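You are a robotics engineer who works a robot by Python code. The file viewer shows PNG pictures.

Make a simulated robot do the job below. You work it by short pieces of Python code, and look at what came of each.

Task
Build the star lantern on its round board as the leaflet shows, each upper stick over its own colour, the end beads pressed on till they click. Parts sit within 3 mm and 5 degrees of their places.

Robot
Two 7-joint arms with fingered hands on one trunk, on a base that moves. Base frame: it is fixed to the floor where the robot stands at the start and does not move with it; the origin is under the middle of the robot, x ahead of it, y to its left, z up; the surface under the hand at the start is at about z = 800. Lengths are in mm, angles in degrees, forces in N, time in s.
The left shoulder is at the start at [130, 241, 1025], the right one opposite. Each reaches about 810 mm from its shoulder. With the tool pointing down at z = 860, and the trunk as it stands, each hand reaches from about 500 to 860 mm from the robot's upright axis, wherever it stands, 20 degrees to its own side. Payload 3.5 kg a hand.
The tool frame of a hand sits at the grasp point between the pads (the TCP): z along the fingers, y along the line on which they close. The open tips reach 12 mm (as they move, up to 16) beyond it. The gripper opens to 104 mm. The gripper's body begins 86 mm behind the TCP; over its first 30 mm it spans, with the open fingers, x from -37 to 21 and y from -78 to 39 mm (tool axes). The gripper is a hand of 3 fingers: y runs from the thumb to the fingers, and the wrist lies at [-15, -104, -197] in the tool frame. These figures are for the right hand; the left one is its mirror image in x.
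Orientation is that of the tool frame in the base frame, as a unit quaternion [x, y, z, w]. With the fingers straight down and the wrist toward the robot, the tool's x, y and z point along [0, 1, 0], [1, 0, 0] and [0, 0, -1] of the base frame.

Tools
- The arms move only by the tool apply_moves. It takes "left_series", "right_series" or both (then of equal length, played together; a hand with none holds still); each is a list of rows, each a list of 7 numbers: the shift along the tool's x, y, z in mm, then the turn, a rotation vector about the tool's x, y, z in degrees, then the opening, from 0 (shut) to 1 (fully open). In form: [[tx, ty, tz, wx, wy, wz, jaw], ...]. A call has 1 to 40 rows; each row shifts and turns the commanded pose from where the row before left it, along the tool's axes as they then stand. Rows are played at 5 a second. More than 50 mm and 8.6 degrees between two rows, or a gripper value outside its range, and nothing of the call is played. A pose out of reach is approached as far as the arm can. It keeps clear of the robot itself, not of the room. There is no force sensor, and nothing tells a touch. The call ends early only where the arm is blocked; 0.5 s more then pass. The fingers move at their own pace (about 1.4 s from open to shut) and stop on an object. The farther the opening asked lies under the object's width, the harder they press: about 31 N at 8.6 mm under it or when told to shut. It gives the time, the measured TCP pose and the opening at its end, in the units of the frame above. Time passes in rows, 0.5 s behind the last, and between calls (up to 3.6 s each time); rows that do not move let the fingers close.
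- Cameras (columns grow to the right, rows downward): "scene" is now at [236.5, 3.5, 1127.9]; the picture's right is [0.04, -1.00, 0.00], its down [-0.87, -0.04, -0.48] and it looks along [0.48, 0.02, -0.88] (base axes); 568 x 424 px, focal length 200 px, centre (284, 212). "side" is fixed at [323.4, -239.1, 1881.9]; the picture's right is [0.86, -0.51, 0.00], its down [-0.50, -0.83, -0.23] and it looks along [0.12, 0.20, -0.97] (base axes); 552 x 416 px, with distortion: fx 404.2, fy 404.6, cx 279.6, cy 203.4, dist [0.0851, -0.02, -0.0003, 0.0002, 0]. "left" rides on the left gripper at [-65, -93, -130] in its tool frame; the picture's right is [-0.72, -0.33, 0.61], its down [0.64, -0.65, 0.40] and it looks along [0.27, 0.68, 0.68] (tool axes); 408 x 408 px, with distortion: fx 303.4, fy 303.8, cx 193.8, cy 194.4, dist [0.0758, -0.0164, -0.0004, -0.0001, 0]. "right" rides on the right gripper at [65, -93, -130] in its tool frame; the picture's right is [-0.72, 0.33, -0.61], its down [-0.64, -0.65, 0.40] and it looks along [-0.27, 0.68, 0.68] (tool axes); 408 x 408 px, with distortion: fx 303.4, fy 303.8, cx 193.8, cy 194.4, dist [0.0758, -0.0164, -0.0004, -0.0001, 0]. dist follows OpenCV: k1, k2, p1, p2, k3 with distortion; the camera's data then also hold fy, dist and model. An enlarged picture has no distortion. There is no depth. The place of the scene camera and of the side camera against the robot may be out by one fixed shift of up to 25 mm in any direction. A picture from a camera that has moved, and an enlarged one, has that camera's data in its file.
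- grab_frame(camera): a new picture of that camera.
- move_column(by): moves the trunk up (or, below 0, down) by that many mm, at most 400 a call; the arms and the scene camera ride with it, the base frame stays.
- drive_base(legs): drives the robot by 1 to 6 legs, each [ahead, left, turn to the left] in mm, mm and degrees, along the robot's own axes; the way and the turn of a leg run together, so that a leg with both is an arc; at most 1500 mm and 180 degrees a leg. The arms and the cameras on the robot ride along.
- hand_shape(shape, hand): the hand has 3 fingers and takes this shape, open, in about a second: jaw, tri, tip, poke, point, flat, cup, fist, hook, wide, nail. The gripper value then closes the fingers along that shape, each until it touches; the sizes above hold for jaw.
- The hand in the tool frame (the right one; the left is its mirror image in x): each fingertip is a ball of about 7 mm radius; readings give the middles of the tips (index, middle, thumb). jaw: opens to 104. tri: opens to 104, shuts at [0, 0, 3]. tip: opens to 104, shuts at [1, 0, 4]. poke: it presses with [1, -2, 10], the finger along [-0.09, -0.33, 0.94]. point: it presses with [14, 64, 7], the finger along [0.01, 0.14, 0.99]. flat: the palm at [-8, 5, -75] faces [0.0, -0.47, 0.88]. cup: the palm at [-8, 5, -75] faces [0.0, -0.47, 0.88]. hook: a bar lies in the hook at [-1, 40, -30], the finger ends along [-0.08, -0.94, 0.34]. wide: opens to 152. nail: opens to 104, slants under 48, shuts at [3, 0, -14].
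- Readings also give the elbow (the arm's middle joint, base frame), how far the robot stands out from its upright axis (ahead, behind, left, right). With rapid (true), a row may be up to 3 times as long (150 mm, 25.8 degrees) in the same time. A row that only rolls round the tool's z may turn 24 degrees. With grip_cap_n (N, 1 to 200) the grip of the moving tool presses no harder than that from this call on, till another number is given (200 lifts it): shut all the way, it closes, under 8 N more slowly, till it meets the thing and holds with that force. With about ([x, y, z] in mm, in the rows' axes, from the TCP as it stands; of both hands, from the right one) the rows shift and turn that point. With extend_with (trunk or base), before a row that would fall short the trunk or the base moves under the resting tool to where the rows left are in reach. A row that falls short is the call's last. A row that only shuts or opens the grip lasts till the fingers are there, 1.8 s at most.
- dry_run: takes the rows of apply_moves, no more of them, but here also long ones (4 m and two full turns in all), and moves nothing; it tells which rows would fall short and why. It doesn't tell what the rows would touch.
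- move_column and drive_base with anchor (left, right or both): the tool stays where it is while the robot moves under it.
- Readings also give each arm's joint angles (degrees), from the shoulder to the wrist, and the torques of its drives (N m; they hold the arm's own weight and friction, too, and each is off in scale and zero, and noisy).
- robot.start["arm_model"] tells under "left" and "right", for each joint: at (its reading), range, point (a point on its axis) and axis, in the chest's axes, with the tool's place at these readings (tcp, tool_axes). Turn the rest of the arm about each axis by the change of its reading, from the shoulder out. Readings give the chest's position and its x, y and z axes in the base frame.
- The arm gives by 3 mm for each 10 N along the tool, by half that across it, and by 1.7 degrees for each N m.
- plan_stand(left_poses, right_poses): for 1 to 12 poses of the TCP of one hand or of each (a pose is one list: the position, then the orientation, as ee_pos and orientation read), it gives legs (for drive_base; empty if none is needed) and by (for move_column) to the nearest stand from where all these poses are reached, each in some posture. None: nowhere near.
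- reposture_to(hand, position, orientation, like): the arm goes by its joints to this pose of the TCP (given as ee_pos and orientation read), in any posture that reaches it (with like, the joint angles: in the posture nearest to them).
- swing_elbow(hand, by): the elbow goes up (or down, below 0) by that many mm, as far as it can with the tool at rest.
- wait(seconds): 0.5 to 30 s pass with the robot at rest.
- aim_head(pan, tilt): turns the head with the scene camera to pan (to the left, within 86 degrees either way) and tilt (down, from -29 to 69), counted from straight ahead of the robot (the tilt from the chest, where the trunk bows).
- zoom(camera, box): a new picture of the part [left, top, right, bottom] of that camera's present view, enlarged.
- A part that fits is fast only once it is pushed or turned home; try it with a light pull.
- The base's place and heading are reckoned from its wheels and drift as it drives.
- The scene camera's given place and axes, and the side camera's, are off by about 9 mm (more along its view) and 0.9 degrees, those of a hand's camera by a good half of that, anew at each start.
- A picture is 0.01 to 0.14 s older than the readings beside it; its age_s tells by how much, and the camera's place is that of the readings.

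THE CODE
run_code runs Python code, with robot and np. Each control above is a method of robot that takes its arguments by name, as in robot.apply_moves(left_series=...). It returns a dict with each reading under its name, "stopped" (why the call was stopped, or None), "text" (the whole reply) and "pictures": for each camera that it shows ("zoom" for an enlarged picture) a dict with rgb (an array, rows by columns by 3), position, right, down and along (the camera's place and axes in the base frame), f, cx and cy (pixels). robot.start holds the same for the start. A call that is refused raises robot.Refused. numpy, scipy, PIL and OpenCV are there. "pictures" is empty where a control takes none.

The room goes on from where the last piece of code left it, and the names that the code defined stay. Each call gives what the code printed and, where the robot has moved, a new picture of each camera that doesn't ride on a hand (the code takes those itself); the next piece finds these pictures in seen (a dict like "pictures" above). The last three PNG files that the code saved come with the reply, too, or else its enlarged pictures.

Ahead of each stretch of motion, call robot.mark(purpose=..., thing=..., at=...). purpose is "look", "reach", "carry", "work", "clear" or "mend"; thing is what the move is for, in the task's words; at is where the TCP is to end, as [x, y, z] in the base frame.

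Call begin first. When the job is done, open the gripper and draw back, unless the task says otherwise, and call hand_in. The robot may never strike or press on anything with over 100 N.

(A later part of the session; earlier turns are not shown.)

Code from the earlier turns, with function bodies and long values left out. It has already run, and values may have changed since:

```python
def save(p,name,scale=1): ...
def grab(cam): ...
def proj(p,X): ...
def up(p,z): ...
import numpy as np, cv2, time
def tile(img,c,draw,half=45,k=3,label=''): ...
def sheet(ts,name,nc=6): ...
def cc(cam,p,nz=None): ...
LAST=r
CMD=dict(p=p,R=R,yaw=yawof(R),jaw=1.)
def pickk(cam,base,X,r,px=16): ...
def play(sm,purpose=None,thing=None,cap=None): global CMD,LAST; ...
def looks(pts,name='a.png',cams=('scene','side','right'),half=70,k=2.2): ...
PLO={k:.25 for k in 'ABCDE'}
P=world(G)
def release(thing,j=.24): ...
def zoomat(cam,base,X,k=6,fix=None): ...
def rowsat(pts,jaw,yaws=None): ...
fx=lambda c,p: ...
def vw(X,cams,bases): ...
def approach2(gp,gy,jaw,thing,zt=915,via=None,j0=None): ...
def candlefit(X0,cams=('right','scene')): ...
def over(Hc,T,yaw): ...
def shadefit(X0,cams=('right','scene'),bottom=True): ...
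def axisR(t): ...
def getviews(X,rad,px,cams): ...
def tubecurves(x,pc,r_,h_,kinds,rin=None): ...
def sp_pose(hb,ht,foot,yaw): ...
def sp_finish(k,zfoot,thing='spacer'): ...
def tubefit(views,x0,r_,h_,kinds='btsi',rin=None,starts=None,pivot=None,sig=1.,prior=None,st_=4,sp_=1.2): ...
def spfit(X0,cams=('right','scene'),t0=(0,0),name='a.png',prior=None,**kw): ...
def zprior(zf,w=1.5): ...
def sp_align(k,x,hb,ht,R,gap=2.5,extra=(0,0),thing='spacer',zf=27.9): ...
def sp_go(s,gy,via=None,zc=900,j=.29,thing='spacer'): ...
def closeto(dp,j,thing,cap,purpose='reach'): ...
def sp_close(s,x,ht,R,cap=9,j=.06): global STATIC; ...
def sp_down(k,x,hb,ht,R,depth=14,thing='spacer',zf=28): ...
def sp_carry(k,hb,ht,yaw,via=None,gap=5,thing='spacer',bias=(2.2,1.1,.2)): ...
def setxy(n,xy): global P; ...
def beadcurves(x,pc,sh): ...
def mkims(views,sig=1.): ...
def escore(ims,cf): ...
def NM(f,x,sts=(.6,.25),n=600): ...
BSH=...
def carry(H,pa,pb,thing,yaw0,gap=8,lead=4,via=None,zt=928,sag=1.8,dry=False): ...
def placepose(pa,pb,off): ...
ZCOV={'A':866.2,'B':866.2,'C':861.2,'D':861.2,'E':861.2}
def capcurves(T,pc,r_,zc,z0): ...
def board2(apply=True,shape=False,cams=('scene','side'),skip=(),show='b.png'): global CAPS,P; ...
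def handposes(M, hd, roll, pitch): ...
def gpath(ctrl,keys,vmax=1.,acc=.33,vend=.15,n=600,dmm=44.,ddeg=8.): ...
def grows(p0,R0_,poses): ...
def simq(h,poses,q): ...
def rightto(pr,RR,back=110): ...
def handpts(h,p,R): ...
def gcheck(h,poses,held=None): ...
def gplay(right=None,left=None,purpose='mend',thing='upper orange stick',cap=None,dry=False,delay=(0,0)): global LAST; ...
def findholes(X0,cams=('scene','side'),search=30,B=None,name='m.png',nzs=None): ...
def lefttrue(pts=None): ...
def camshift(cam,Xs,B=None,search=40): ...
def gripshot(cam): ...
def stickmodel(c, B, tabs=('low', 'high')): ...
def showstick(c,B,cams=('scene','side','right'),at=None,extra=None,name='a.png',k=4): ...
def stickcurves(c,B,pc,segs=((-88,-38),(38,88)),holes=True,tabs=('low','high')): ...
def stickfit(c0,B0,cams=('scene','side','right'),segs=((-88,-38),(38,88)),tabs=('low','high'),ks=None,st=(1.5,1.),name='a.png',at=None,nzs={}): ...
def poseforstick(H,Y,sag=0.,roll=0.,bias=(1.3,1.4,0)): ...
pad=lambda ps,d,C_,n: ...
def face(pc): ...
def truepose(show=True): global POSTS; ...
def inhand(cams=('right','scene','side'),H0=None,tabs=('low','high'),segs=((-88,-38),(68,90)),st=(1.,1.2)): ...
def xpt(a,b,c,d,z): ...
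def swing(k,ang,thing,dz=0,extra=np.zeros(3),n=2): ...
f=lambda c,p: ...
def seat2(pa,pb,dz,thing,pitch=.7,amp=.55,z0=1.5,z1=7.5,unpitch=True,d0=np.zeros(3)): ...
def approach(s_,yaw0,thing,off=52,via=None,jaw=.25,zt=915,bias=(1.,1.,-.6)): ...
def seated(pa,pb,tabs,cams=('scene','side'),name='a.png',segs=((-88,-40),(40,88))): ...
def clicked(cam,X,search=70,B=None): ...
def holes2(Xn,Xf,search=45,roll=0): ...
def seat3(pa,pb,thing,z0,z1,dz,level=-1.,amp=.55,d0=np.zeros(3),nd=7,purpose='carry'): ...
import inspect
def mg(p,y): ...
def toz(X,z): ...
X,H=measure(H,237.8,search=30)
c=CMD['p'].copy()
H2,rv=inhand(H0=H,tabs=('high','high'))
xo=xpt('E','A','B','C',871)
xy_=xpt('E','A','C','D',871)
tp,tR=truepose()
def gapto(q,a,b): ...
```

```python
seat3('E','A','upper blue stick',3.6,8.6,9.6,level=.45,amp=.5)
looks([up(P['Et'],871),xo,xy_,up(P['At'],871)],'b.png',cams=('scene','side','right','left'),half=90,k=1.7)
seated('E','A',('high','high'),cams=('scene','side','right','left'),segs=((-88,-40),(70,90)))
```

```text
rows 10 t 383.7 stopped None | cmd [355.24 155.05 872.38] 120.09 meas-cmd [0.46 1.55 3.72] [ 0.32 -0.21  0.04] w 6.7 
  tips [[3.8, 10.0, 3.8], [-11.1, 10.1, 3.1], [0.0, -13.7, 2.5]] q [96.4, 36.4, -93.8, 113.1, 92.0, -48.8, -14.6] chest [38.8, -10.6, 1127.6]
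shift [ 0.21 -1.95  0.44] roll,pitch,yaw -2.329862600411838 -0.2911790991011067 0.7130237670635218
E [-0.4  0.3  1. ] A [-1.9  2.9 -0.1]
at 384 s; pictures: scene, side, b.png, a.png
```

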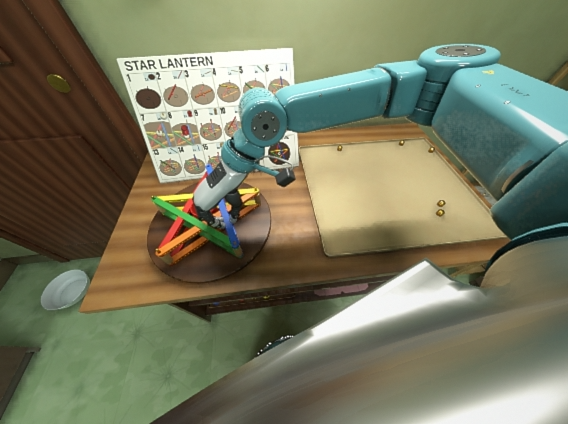

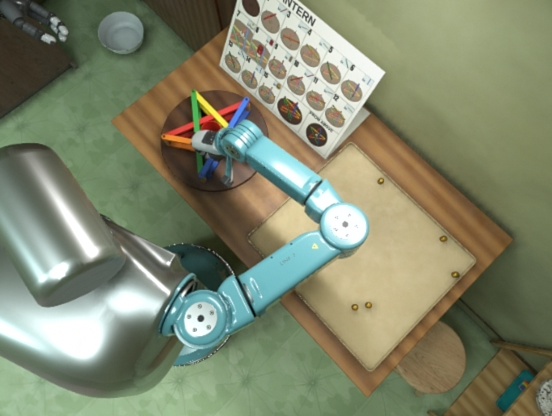

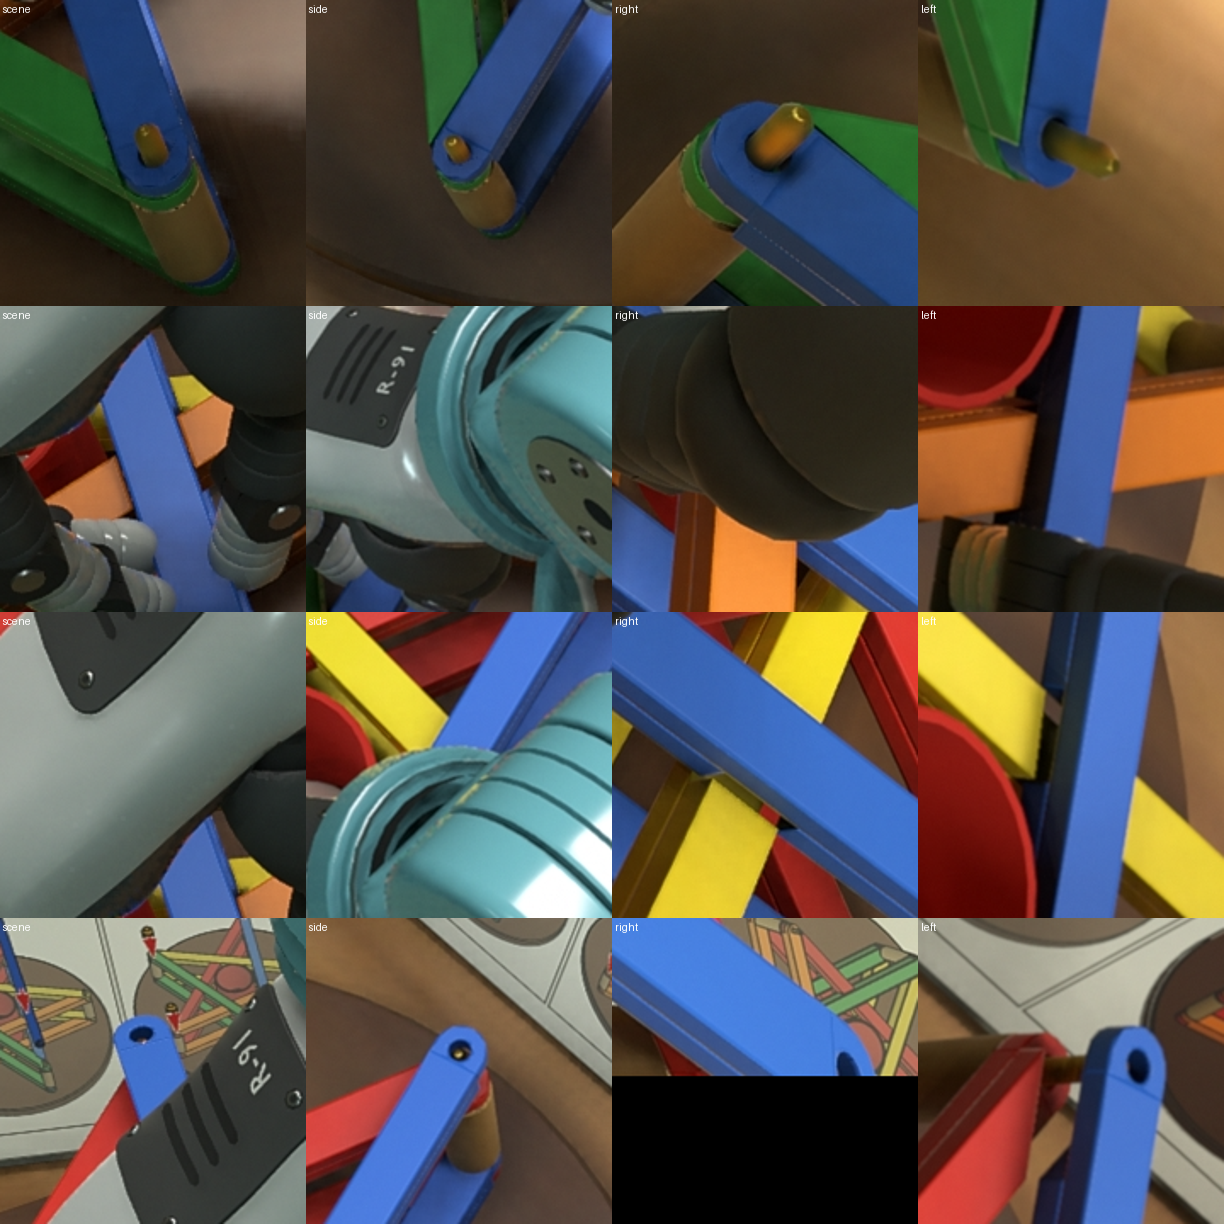

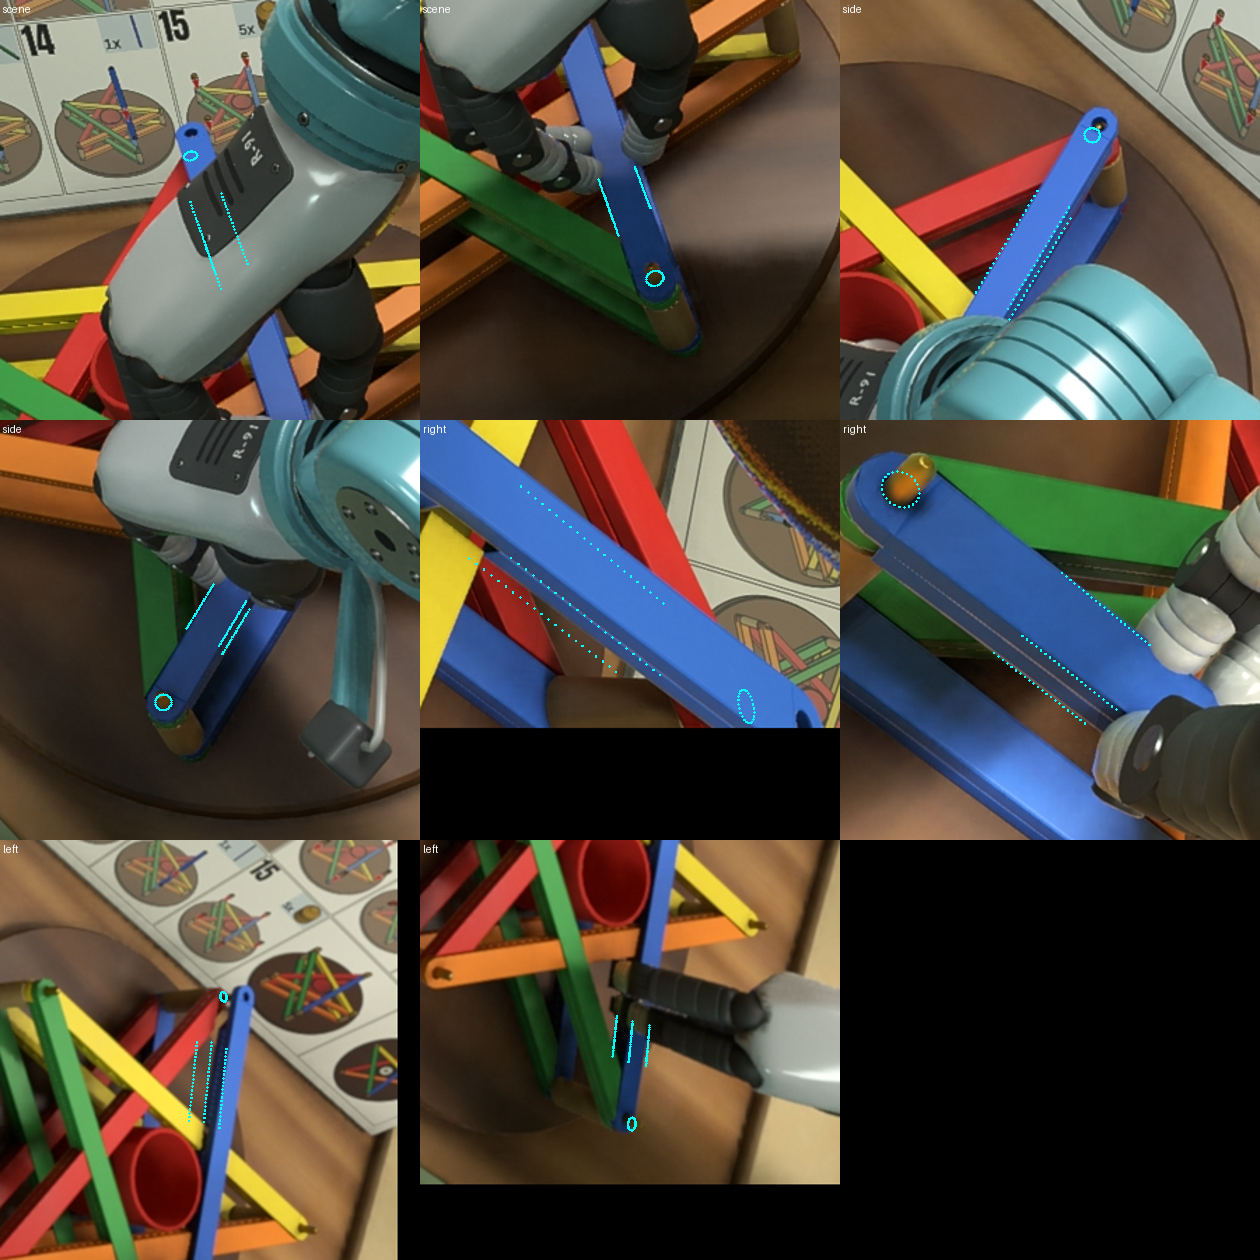

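```python
def bigs(X,cams,name,half=120,k=2.4,kk=None):
    ts=[]
    for cam in cams:
        b=grab(cam);z=zoomat(cam,b,X,k=(kk or {}).get(cam,pickk(cam,b,X,3,9)*1.3))
        if z is None: continue
        ts.append(tile(z['rgb'],proj(cc(cam,z),X)[0],[],half=half,k=k,label=cam))
    sheet(ts,name,2)
bigs(xo,('scene','left'),'a.png',half=100,k=3)
bigs(xy_,('right','left'),'b.png',half=100,k=3)
print(LAST['right_joint torques'])
```

```text
[9.98, -0.44, 4.32, 0.41, -0.34, 0.37, 0.0]
at 384 s; pictures: a.png, b.png
```

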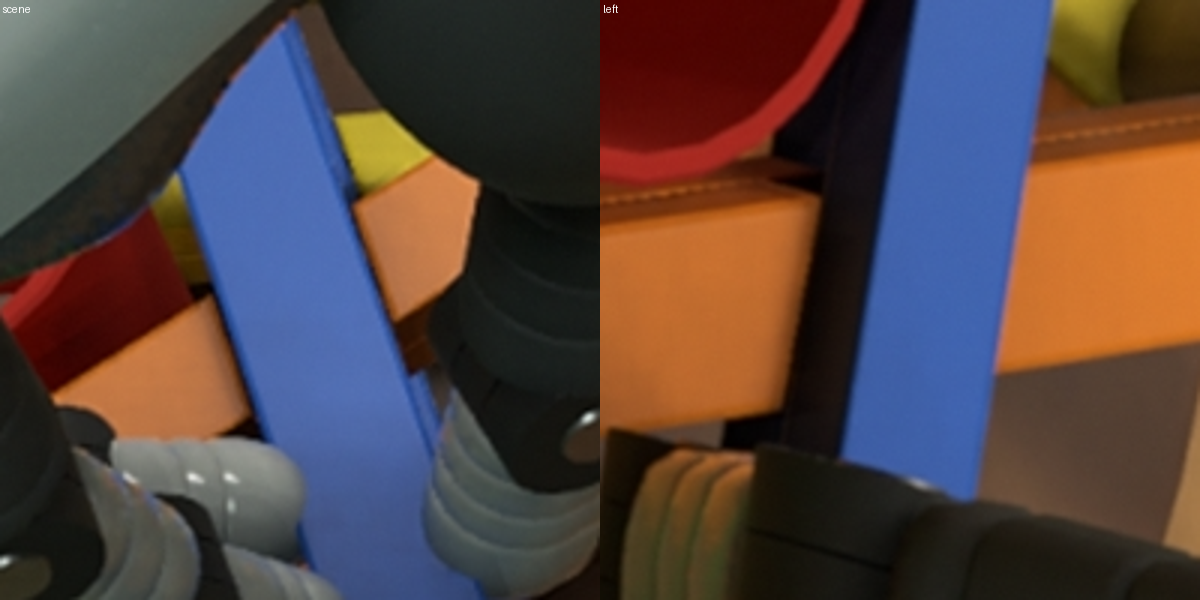

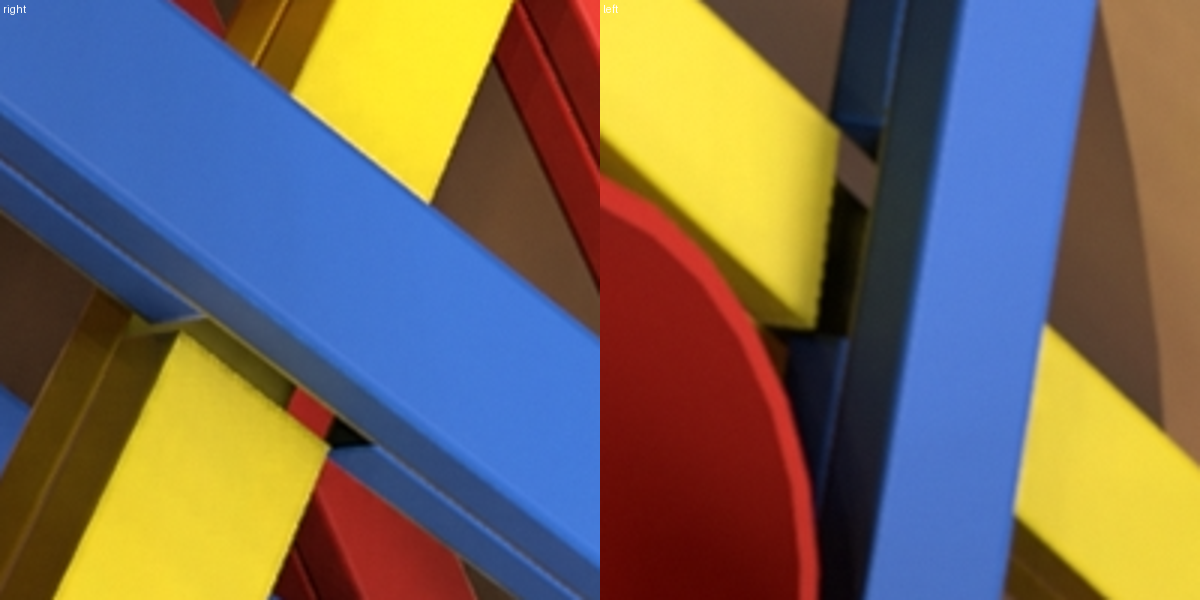

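```python
aE=(P['At']-P['Et'])/237.76;lE=np.cross([0,0,1.],aE)
def ortho(cam,X,z,a,l,half=(20,16),ppm=16,k=None,nz=None,b=None):
    b=b or grab(cam);zz=zoomat(cam,b,X,k=k or pickk(cam,b,X,3,9)*1.2);pc=cc(cam,zz,nz)
    s=np.arange(-half[0],half[0],1/ppm);t=np.arange(-half[1],half[1],1/ppm)
    S,T=np.meshgrid(s,t,indexing='ij')
    Q=up(X,z)+(-S[...,None])*a+(-T[...,None])*l
    uv=proj(pc,Q.reshape(-1,3)).reshape(S.shape+(2,)).astype(np.float32)
    import cv2
    im=cv2.remap(np.ascontiguousarray(zz['rgb']),uv[...,0],uv[...,1],cv2.INTER_CUBIC)
    im=(255*(im/255.)**.65).astype(np.uint8)
    for v in (-7,7):
        cx=int((half[1]-v)*ppm);im[::8,cx]=(0,255,255)
    return im
ims=[]
for cam in ('scene','left'):
    b=grab(cam)
    for z in (871.2,876.3): ims.append(ortho(cam,xo,z,aE,lE,b=b,half=(18,12),ppm=15))
save(np.hstack(ims),'a.png')
ims=[]
for cam in ('scene','side','right','left'):
    ims.append(ortho(cam,up(P['Et'],871.3),871.3,aE,lE,half=(12,10),ppm=17))
save(np.hstack(ims),'b.png')
```

```text
at 384 s; pictures: a.png, b.png
```

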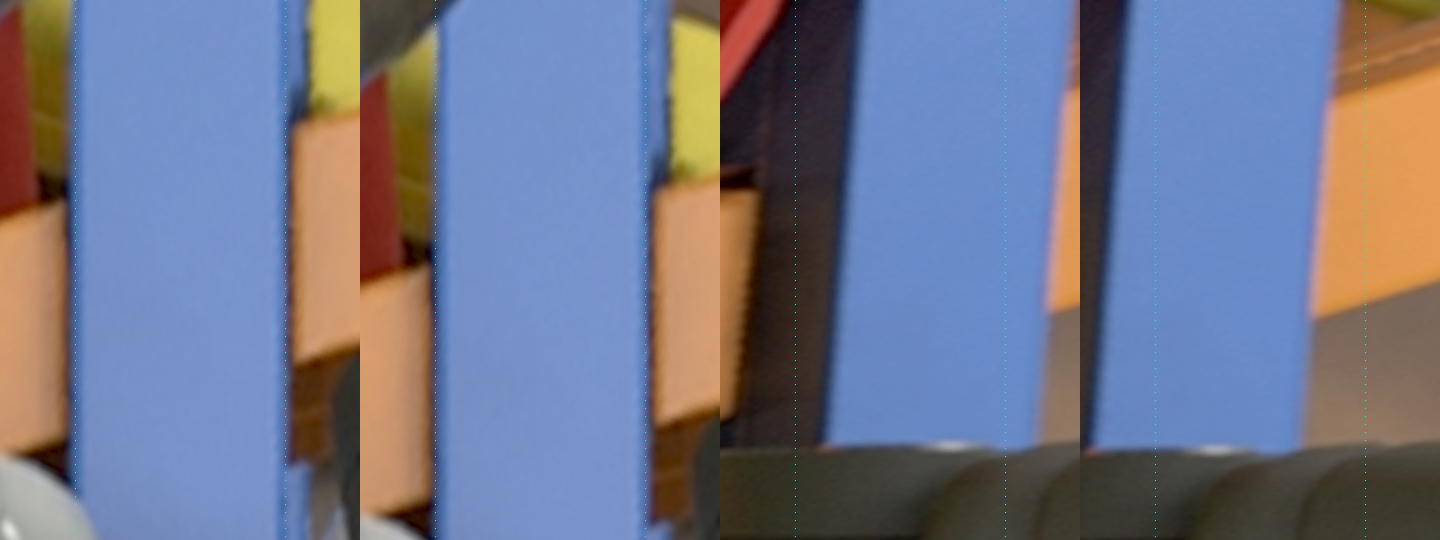

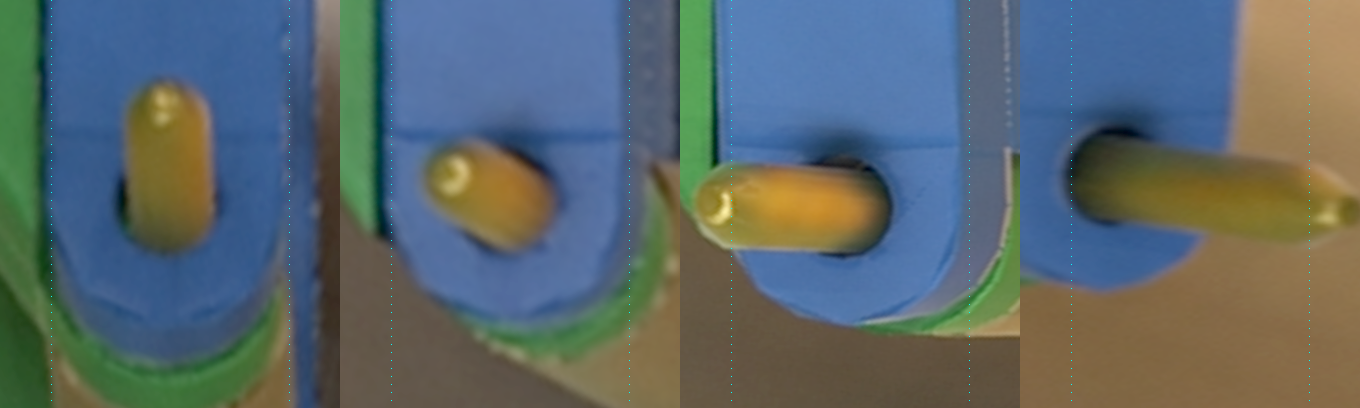

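```python
c=CMD['p'].copy();t0=CMD['tilt'].copy();y=CMD['yaw'];dt=lE[:2]*2.3
sm=np.array([np.r_[c+[0,0,2.5],y,0,t0+dt*.15],np.r_[c+[0,0,4.8]-aE*.3,y,0,t0+dt*.55],np.r_[c+[0,0,6.2]-aE*1.1,y,0,t0+dt]])
play(sm,'mend','upper blue stick')
looks([up(P['Et'],876),xo,xy_,up(P['At'],876)],'b.png',cams=('scene','side','right','left'),half=90,k=1.7)
tp,tR=truepose();H2,rv=inhand(H0=H2,tabs=('high','high'),cams=('right','scene','side'));X=tp+H2@tR.T;e=X-np.array([P['Et'],P['At']]);print(X[:,2],'along',e@aE,'lat',e@lE)
```

```text
rows 3 t 384.6 stopped None | cmd [354.28 154.51 878.58] 120.09 meas-cmd [ 2.02  0.79 -0.38] [ 0.2  -0.18 -0.08] w 6.6 
  tips [[3.8, 10.0, 3.8], [-11.1, 10.1, 3.1], [0.0, -13.7, 2.5]] q [96.2, 36.1, -92.9, 111.4, 95.8, -50.3, -16.5] chest [39.3, -10.3, 1127.4]
static [] [0. 0. 0. 0. 0. 0.] 0 true [356.64 154.72 877.27] true-cmd [ 2.36  0.2  -1.31] true-read [ 0.34 -0.58 -0.93]
static [] [0. 0. 0. 0. 0. 0.] 0 true [356.64 154.72 877.27] true-cmd [ 2.36  0.2  -1.31] true-read [ 0.34 -0.58 -0.93]
shift [-1.45 -0.62  0.67] roll,pitch,yaw 0.9156047063497411 1.147655884585758 0.2706294007424727
mid-plane at grip [ 0.  -0.9  7.1] roll,pitch,yaw [ 0.9 -0.8  0.8] H [[57.17303763509, -0.024525584478489657, 2.958309294835888], [-180.5364304892496, -3.496002934451245, -0.5022122051987401]]
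[876.4 871.3] along [-0.5 -0.5] lat [-0.2 -1.3]
at 385 s; pictures: scene, side, b.png, a.png
```

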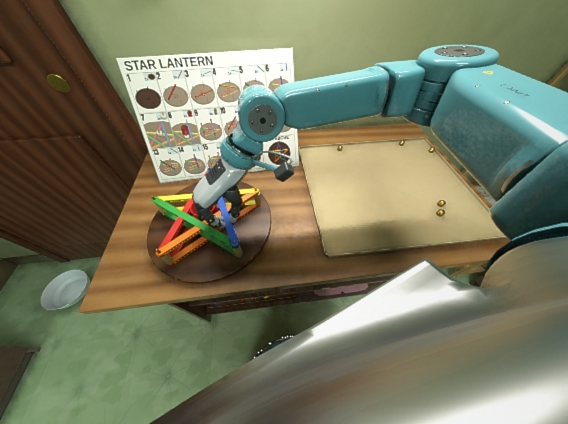

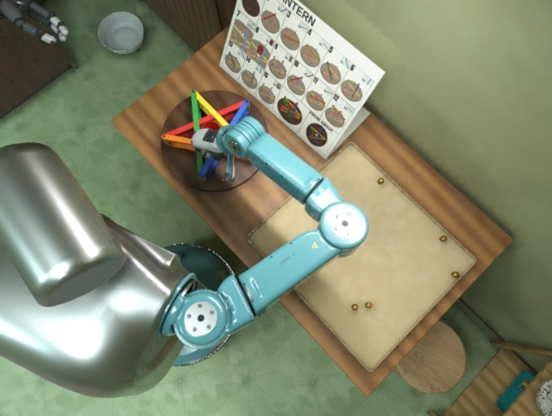

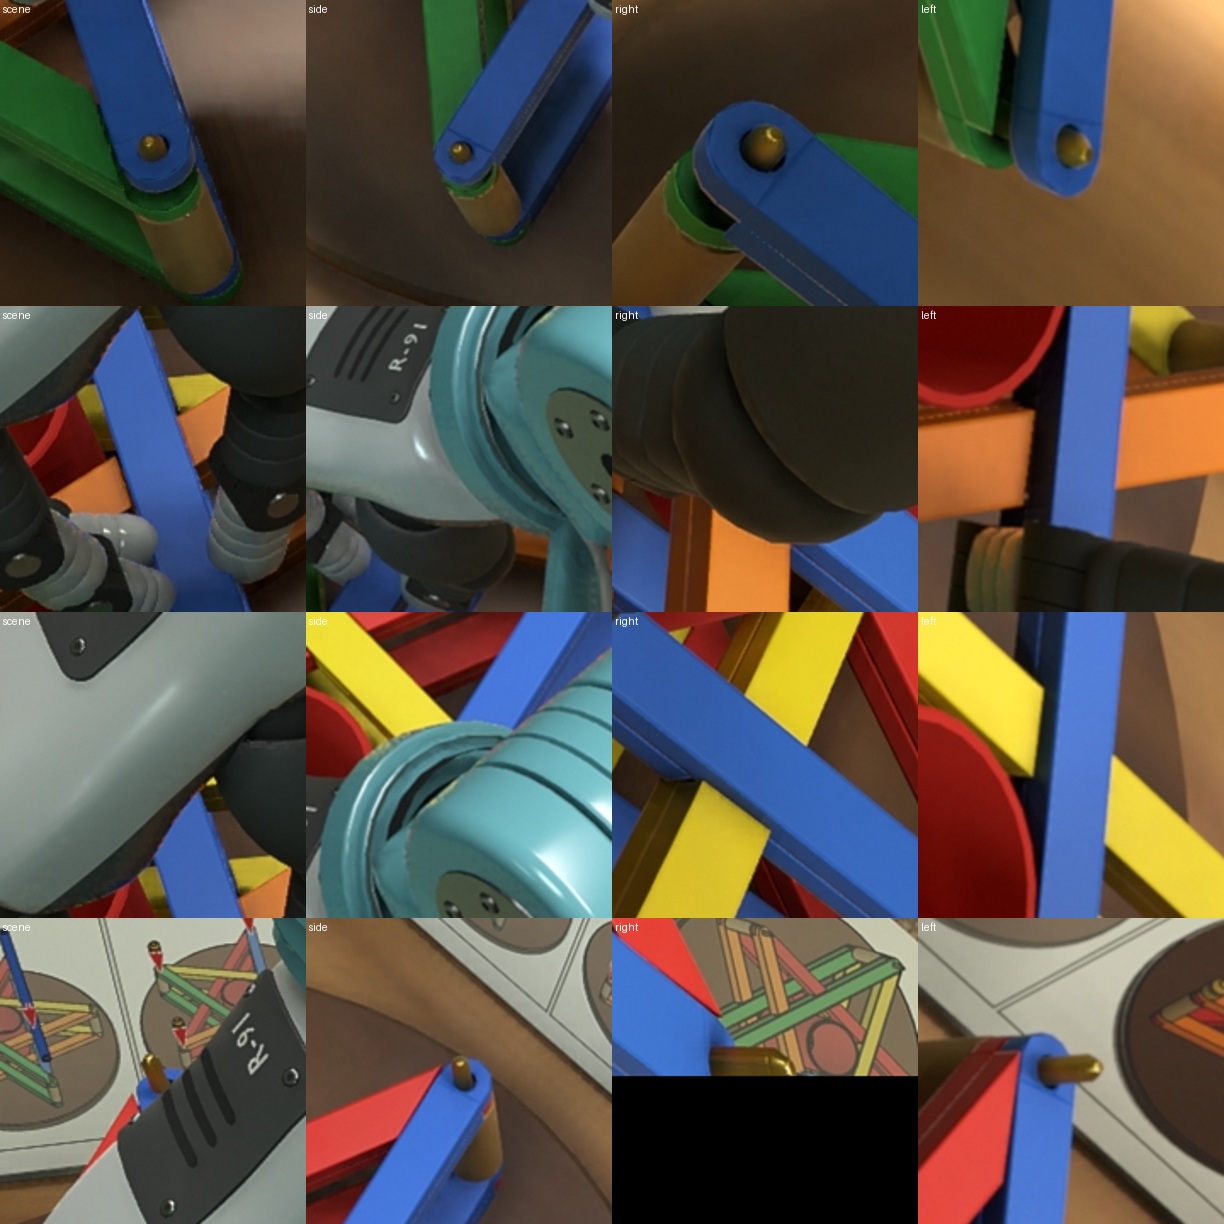

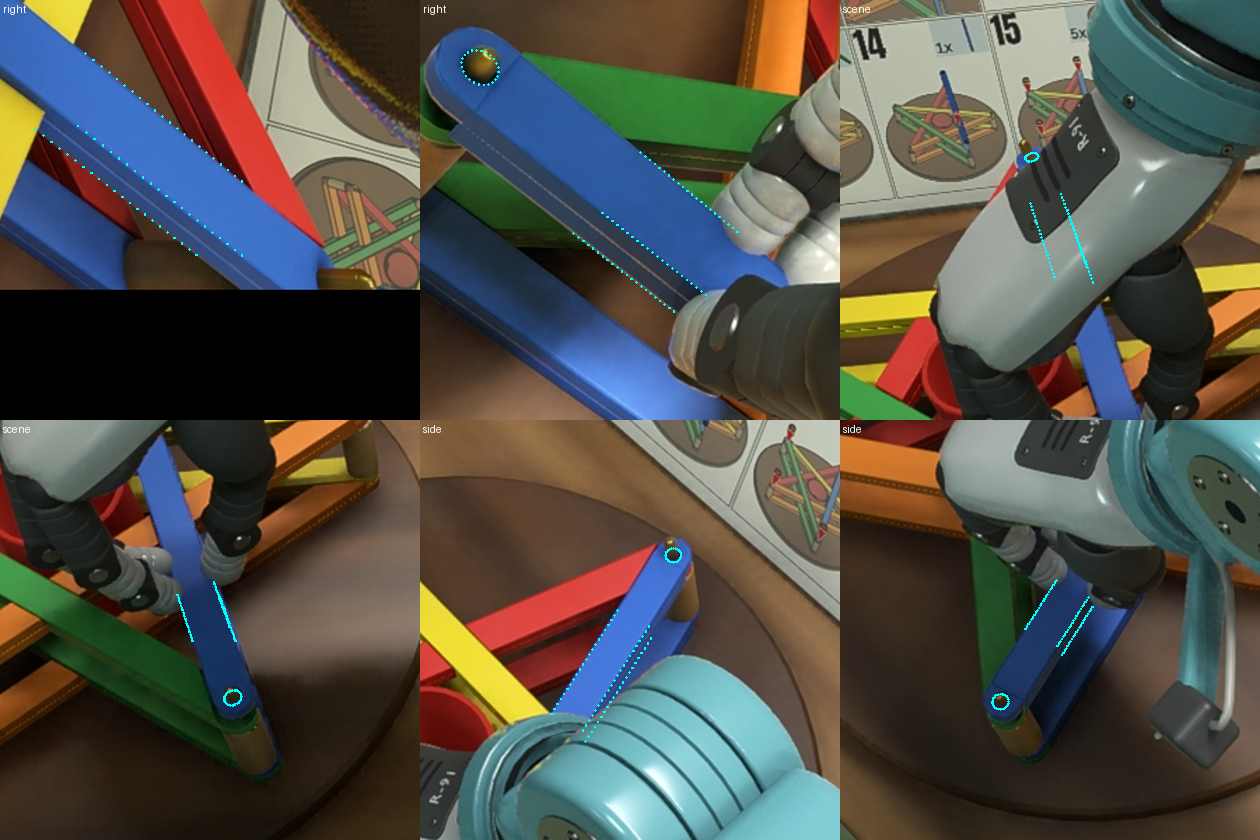

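```python
c=CMD['p'].copy();t0=CMD['tilt'].copy();y=CMD['yaw'];dt=-lE[:2]*1.3
sm=np.array([np.r_[c-[0,0,z_]+aE*a_+lE*l_,y,0,t0+dt*z_/5.2] for z_,a_,l_ in ((1.3,0,.2),(2.6,.2,.3),(4,0,.2),(5.2,.1,.2))])
play(sm,'carry','upper blue stick')
looks([up(P['Et'],871),xo,xy_,up(P['At'],871)],'b.png',cams=('scene','side','right','left'),half=90,k=1.7)
seated('E','A',('high','high'),cams=('scene','side','right'),segs=((-88,-40),(70,90)))
```

```text
rows 4 t 386.0 stopped None | cmd [354.27 154.74 873.38] 120.09 meas-cmd [ 3.13  1.96 -1.28] [ 0.05  0.02 -0.07] w 6.5 
  tips [[3.8, 10.0, 3.8], [-11.1, 10.1, 3.1], [-1.2, -11.9, 3.4]] q [95.8, 36.2, -93.4, 112.0, 93.6, -49.3, -15.7] chest [39.2, -10.4, 1127.4]
shift [-0.14 -0.23  1.21] roll,pitch,yaw 0.06577376238060072 -0.19629001979076588 0.06796785318382875
E [0.1 0.1 1.6] A [-0.1  0.4  0.8]
at 386 s; pictures: scene, side, b.png, a.png
```

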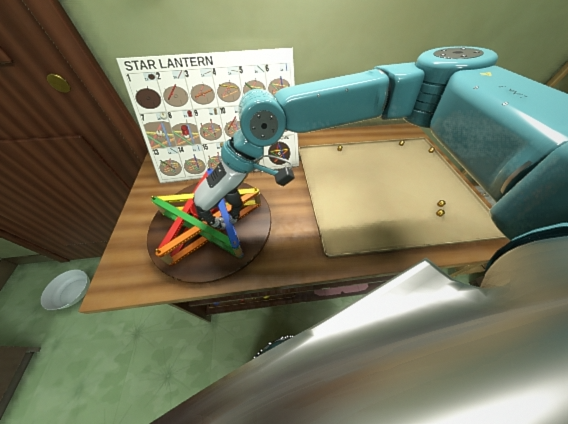

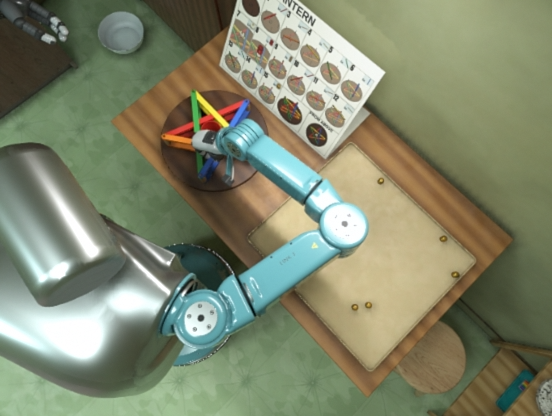

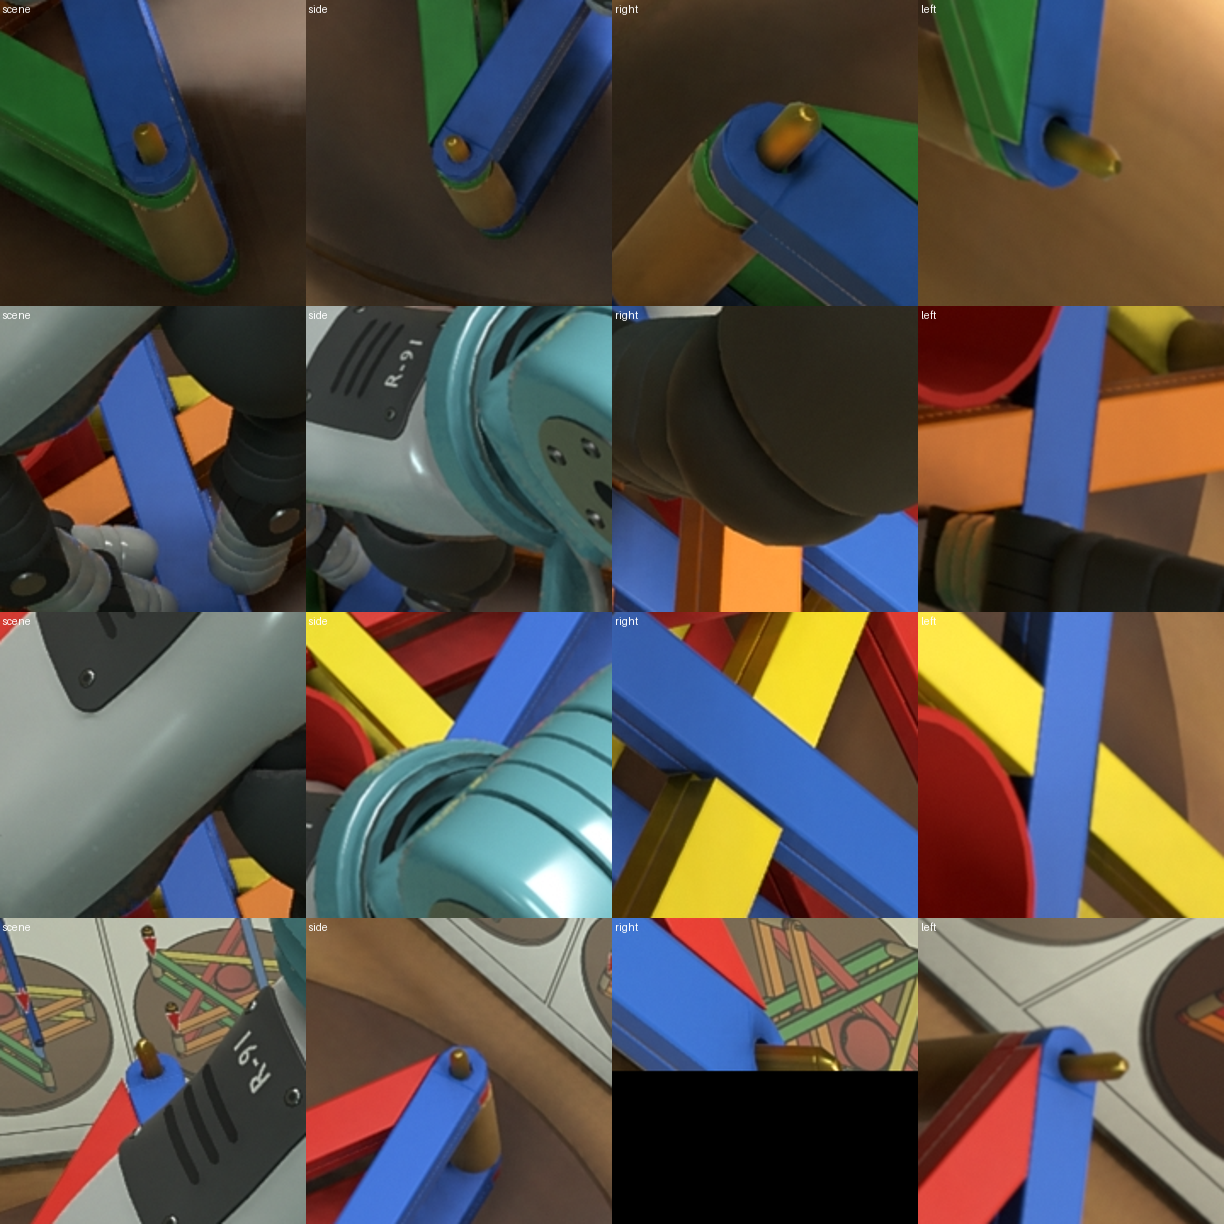

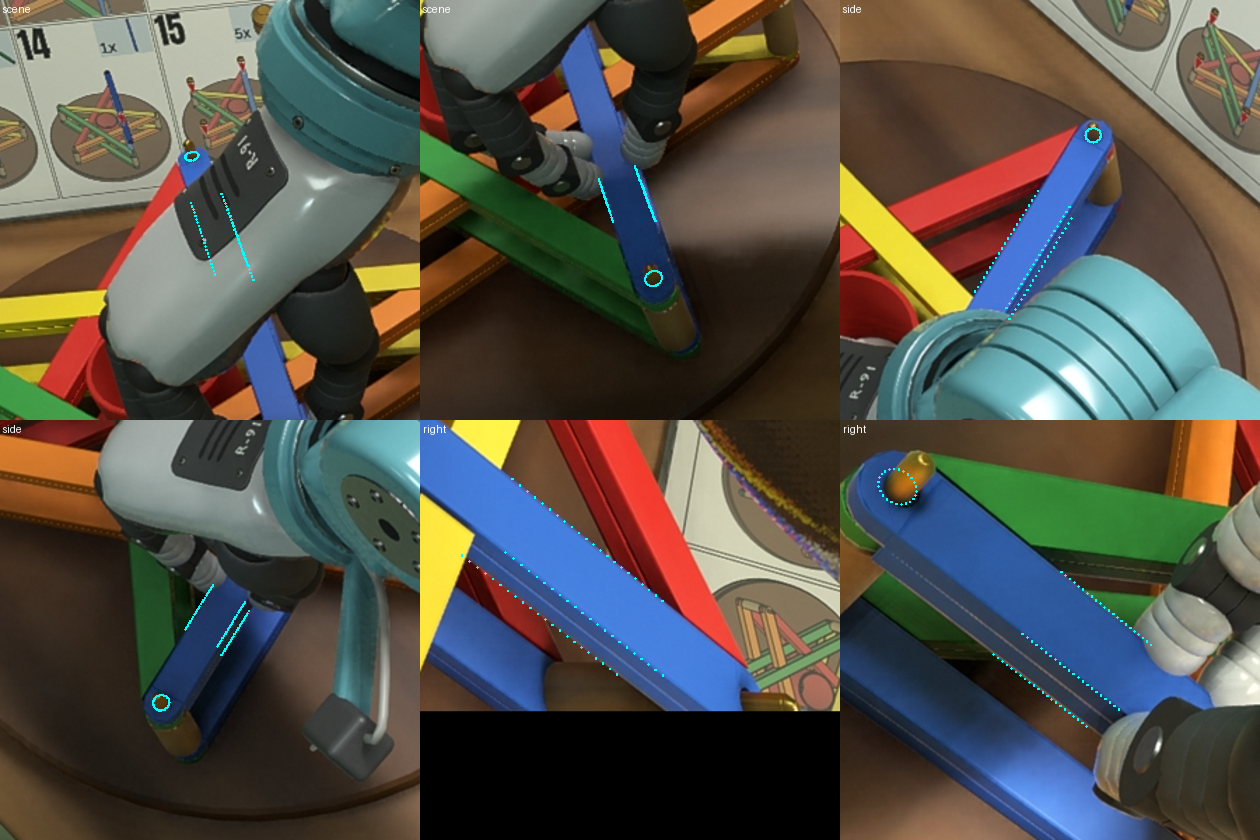

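```python
release('upper blue stick',.19)
for k in 'AE': ZCOV[k]=871.2
print(ZCOV,PLO)
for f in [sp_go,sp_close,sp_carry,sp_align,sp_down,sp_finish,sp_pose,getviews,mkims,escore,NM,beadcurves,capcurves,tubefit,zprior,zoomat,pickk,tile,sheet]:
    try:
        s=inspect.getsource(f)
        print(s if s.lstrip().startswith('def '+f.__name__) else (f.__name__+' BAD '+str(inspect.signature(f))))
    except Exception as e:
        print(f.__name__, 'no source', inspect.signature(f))
```

```text
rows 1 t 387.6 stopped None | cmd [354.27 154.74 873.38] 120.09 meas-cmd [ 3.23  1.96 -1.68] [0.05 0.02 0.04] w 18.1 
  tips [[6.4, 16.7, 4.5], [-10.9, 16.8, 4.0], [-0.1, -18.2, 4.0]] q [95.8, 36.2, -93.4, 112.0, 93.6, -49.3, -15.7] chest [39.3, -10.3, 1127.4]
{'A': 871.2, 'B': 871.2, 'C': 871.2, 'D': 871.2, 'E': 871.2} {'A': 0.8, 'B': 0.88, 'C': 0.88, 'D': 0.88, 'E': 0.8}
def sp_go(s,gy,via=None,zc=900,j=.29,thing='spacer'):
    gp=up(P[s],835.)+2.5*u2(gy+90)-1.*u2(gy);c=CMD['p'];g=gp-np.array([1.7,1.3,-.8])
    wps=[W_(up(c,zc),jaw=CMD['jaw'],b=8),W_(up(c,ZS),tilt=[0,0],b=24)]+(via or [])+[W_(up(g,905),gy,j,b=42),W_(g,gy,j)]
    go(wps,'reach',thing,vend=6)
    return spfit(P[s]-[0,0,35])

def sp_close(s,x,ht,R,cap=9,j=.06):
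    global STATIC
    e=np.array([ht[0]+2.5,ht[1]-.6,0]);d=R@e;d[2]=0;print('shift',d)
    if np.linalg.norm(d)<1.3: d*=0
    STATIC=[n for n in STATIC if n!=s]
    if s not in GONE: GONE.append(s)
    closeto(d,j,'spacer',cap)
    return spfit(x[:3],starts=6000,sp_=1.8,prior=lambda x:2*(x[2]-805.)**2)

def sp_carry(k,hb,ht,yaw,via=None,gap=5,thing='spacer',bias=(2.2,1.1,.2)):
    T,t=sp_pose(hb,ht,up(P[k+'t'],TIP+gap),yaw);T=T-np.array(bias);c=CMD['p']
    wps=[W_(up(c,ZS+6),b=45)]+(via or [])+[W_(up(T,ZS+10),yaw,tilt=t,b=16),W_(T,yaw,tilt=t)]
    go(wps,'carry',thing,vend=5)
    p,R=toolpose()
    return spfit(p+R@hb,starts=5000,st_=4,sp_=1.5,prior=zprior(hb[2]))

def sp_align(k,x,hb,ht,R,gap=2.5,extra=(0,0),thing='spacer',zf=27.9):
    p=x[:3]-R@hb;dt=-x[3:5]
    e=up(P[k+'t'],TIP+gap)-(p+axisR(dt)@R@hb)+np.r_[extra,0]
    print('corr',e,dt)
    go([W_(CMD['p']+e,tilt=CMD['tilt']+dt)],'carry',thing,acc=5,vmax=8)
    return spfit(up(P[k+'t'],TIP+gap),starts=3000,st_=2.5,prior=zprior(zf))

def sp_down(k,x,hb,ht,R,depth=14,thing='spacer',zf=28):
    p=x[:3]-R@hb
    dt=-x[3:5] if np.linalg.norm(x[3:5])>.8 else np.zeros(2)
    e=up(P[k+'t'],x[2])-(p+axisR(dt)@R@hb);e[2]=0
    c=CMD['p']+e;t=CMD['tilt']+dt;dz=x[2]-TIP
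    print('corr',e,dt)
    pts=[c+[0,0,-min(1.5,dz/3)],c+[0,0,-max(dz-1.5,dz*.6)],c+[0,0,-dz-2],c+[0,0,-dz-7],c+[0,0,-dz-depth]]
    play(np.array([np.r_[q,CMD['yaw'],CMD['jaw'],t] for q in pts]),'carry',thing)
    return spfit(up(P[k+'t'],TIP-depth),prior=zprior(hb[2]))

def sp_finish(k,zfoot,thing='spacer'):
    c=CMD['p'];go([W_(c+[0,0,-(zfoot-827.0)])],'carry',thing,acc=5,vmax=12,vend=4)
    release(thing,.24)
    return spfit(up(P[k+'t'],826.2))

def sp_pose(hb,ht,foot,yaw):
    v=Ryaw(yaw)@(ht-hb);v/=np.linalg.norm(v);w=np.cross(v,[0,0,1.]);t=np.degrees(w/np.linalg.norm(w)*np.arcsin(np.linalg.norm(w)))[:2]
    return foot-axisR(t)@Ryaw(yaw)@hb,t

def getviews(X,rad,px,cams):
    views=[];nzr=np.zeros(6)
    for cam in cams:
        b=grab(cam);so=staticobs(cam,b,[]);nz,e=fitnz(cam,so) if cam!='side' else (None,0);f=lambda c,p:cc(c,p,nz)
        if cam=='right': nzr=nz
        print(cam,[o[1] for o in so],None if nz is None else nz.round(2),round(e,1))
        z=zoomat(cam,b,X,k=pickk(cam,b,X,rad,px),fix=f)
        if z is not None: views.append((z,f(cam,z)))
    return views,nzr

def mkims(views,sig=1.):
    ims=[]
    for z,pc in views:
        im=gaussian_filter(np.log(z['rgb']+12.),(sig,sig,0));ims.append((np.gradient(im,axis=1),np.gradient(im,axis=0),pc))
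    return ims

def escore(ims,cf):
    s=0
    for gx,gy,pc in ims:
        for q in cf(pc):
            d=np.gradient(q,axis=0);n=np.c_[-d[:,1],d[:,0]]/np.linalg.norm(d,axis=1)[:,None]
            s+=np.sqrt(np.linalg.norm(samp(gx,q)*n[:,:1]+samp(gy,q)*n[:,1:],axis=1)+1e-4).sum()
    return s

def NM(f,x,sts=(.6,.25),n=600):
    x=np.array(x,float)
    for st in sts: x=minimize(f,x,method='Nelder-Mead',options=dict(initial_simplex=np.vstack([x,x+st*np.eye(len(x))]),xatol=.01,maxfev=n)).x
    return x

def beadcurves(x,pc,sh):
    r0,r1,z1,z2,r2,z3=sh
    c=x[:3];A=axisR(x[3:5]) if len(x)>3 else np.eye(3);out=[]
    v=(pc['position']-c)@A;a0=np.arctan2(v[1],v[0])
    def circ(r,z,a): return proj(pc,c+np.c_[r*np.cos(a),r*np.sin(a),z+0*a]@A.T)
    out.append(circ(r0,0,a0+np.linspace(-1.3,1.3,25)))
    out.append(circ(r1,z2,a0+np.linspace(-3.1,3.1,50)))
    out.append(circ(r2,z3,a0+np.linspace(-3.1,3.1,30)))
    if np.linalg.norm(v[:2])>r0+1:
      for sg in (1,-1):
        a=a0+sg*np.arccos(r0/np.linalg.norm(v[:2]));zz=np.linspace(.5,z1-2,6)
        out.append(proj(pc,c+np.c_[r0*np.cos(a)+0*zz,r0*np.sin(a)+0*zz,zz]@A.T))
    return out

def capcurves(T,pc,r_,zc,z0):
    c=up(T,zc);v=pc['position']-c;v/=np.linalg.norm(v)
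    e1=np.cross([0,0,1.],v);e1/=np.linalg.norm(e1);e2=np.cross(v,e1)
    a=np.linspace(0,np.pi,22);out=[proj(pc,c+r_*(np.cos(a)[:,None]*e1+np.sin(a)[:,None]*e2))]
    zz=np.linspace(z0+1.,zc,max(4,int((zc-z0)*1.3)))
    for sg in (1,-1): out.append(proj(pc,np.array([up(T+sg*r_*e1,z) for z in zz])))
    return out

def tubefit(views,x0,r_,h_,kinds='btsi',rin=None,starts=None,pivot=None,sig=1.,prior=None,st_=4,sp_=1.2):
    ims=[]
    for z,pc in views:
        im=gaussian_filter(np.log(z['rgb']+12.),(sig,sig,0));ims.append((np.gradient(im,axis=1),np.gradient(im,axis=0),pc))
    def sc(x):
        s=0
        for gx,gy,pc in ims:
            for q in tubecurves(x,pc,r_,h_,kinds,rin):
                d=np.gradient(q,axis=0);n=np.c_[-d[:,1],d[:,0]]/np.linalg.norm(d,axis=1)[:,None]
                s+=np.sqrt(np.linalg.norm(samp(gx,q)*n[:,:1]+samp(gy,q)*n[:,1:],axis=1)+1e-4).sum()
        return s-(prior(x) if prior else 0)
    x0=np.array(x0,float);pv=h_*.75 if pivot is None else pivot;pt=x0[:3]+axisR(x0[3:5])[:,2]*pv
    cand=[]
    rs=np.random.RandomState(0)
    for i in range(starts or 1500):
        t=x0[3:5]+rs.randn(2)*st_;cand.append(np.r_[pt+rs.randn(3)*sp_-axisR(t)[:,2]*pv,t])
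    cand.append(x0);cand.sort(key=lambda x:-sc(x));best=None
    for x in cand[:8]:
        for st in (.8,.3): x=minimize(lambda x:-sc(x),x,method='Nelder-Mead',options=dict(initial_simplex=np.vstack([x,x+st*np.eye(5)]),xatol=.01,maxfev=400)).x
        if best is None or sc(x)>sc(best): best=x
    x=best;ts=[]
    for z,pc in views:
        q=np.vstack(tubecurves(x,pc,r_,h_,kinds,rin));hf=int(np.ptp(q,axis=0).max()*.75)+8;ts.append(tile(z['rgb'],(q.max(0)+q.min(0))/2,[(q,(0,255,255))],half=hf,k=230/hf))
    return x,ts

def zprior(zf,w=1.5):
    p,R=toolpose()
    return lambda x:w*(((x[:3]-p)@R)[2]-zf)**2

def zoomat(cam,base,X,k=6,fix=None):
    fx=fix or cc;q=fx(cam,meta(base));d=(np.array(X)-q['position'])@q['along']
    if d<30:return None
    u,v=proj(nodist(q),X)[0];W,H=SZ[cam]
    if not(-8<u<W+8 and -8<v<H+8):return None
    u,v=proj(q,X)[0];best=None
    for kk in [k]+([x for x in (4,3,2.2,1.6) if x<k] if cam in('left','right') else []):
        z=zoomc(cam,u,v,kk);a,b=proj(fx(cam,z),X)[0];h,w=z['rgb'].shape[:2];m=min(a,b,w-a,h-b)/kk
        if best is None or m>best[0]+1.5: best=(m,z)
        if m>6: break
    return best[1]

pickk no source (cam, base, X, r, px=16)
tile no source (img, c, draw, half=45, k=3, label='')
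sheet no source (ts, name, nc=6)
at 388 s; pictures: scene, side
```

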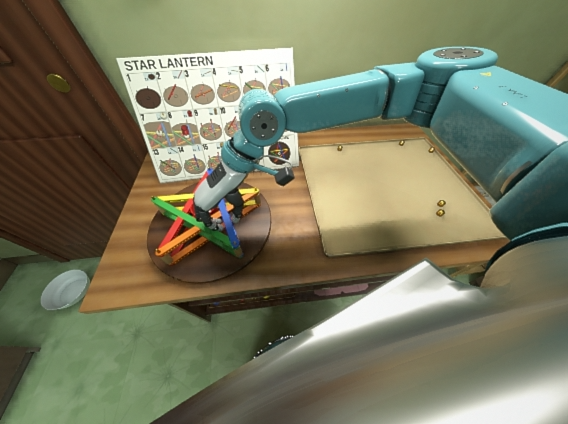

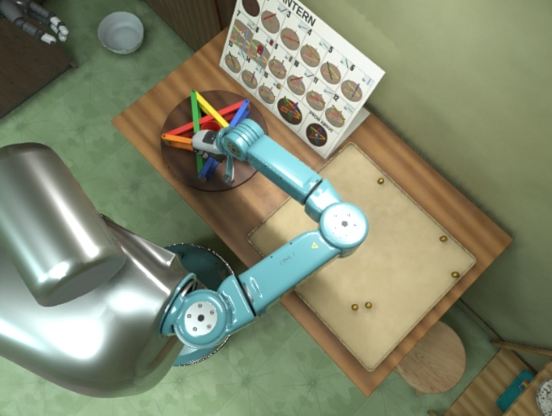

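```python
for k in 'AE': PLO[k]=.88
board2(apply=True,skip=(('scene','A'),('side','C')))
def shifted(pc,t):
    q=dict(pc);q['position']=np.array(pc['position'])+t;return q
def kview(cam,X,b=None,px=70,t=None):
    b=b or grab(cam);f=(lambda c,p:cc(c,p)) if t is None else (lambda c,p:shifted(cc(c,p),t))
    z=zoomat(cam,b,X,k=min(pickk(cam,b,X,8,px),7),fix=f)
    return None if z is None else (z,f(cam,z))
def ktiles(views,x,extra=None):
    ts=[]
    for i,(z,pc) in enumerate(views):
        q=np.vstack(beadcurves(x,pc,BSH));dr=[(q,(0,255,255))];al=q
        if extra is not None: e=np.vstack(extra(pc));dr.append((e,(255,0,255)));al=np.vstack([q,e])
        hf=int(np.ptp(al,axis=0).max()*.62)+10;ts.append(tile(z['rgb'],(al.max(0)+al.min(0))/2,dr,half=hf,k=200/hf))
    return ts
def kfit(views,x0,free=(0,1,2,3,4),st_=3,sp_=1.2,starts=2500,prior=None,sig=1.2):
    ims=mkims(views,sig);x0=np.array(x0,float);free=list(free)
    def full(y): x=x0.copy();x[free]=y;return x
    def f(y):
        x=full(y);return -escore(ims,lambda pc:beadcurves(x,pc,BSH))+(prior(x) if prior else 0)
    rs=np.random.RandomState(0);sd=np.array([sp_,sp_,sp_,st_,st_])[free]
    c=[x0[free]]+[x0[free]+rs.randn(len(free))*sd for i in range(starts)];c.sort(key=f)
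    y=min((NM(f,y,(.7,.25),300) for y in c[:6]),key=f);return full(y),-f(y)
KX={}
ts=[]
for n in ['k1','k2','k3','k4','k5']:
    V=[v for v in (kview(c,up(P[n],812.5),px=30) for c in ('scene','side')) if v is not None]
    x,s=kfit(V[-1:],np.r_[P[n][:2],804.55,0,0],free=(0,1),starts=300);KX[n]=x;print(n,x[:2]-P[n][:2],round(s,1));ts+=ktiles(V,x)
import cv2
sheet([cv2.resize(t,(240,240)) for t in ts],'a.png',5)
z=robot.zoom(camera='side',box=[245,65,335,150])['pictures']['zoom']['rgb'];save(cv2.resize(z,None,fx=1.8,fy=1.8,interpolation=cv2.INTER_CUBIC),'c.png')
```

```text
board2 [ 0.04 -0.2 ] deg -0.01 [  2.27 878.89]
k1 [-0.2  0.1] 65.1
k2 [-0.   0.1] 55.7
k3 [ 3.3 -0.5] 52.9
k4 [-0.3  0.5] 56.8
k5 [-0.2  0.5] 57.4
at 388 s; pictures: b.png, a.png, c.png
```

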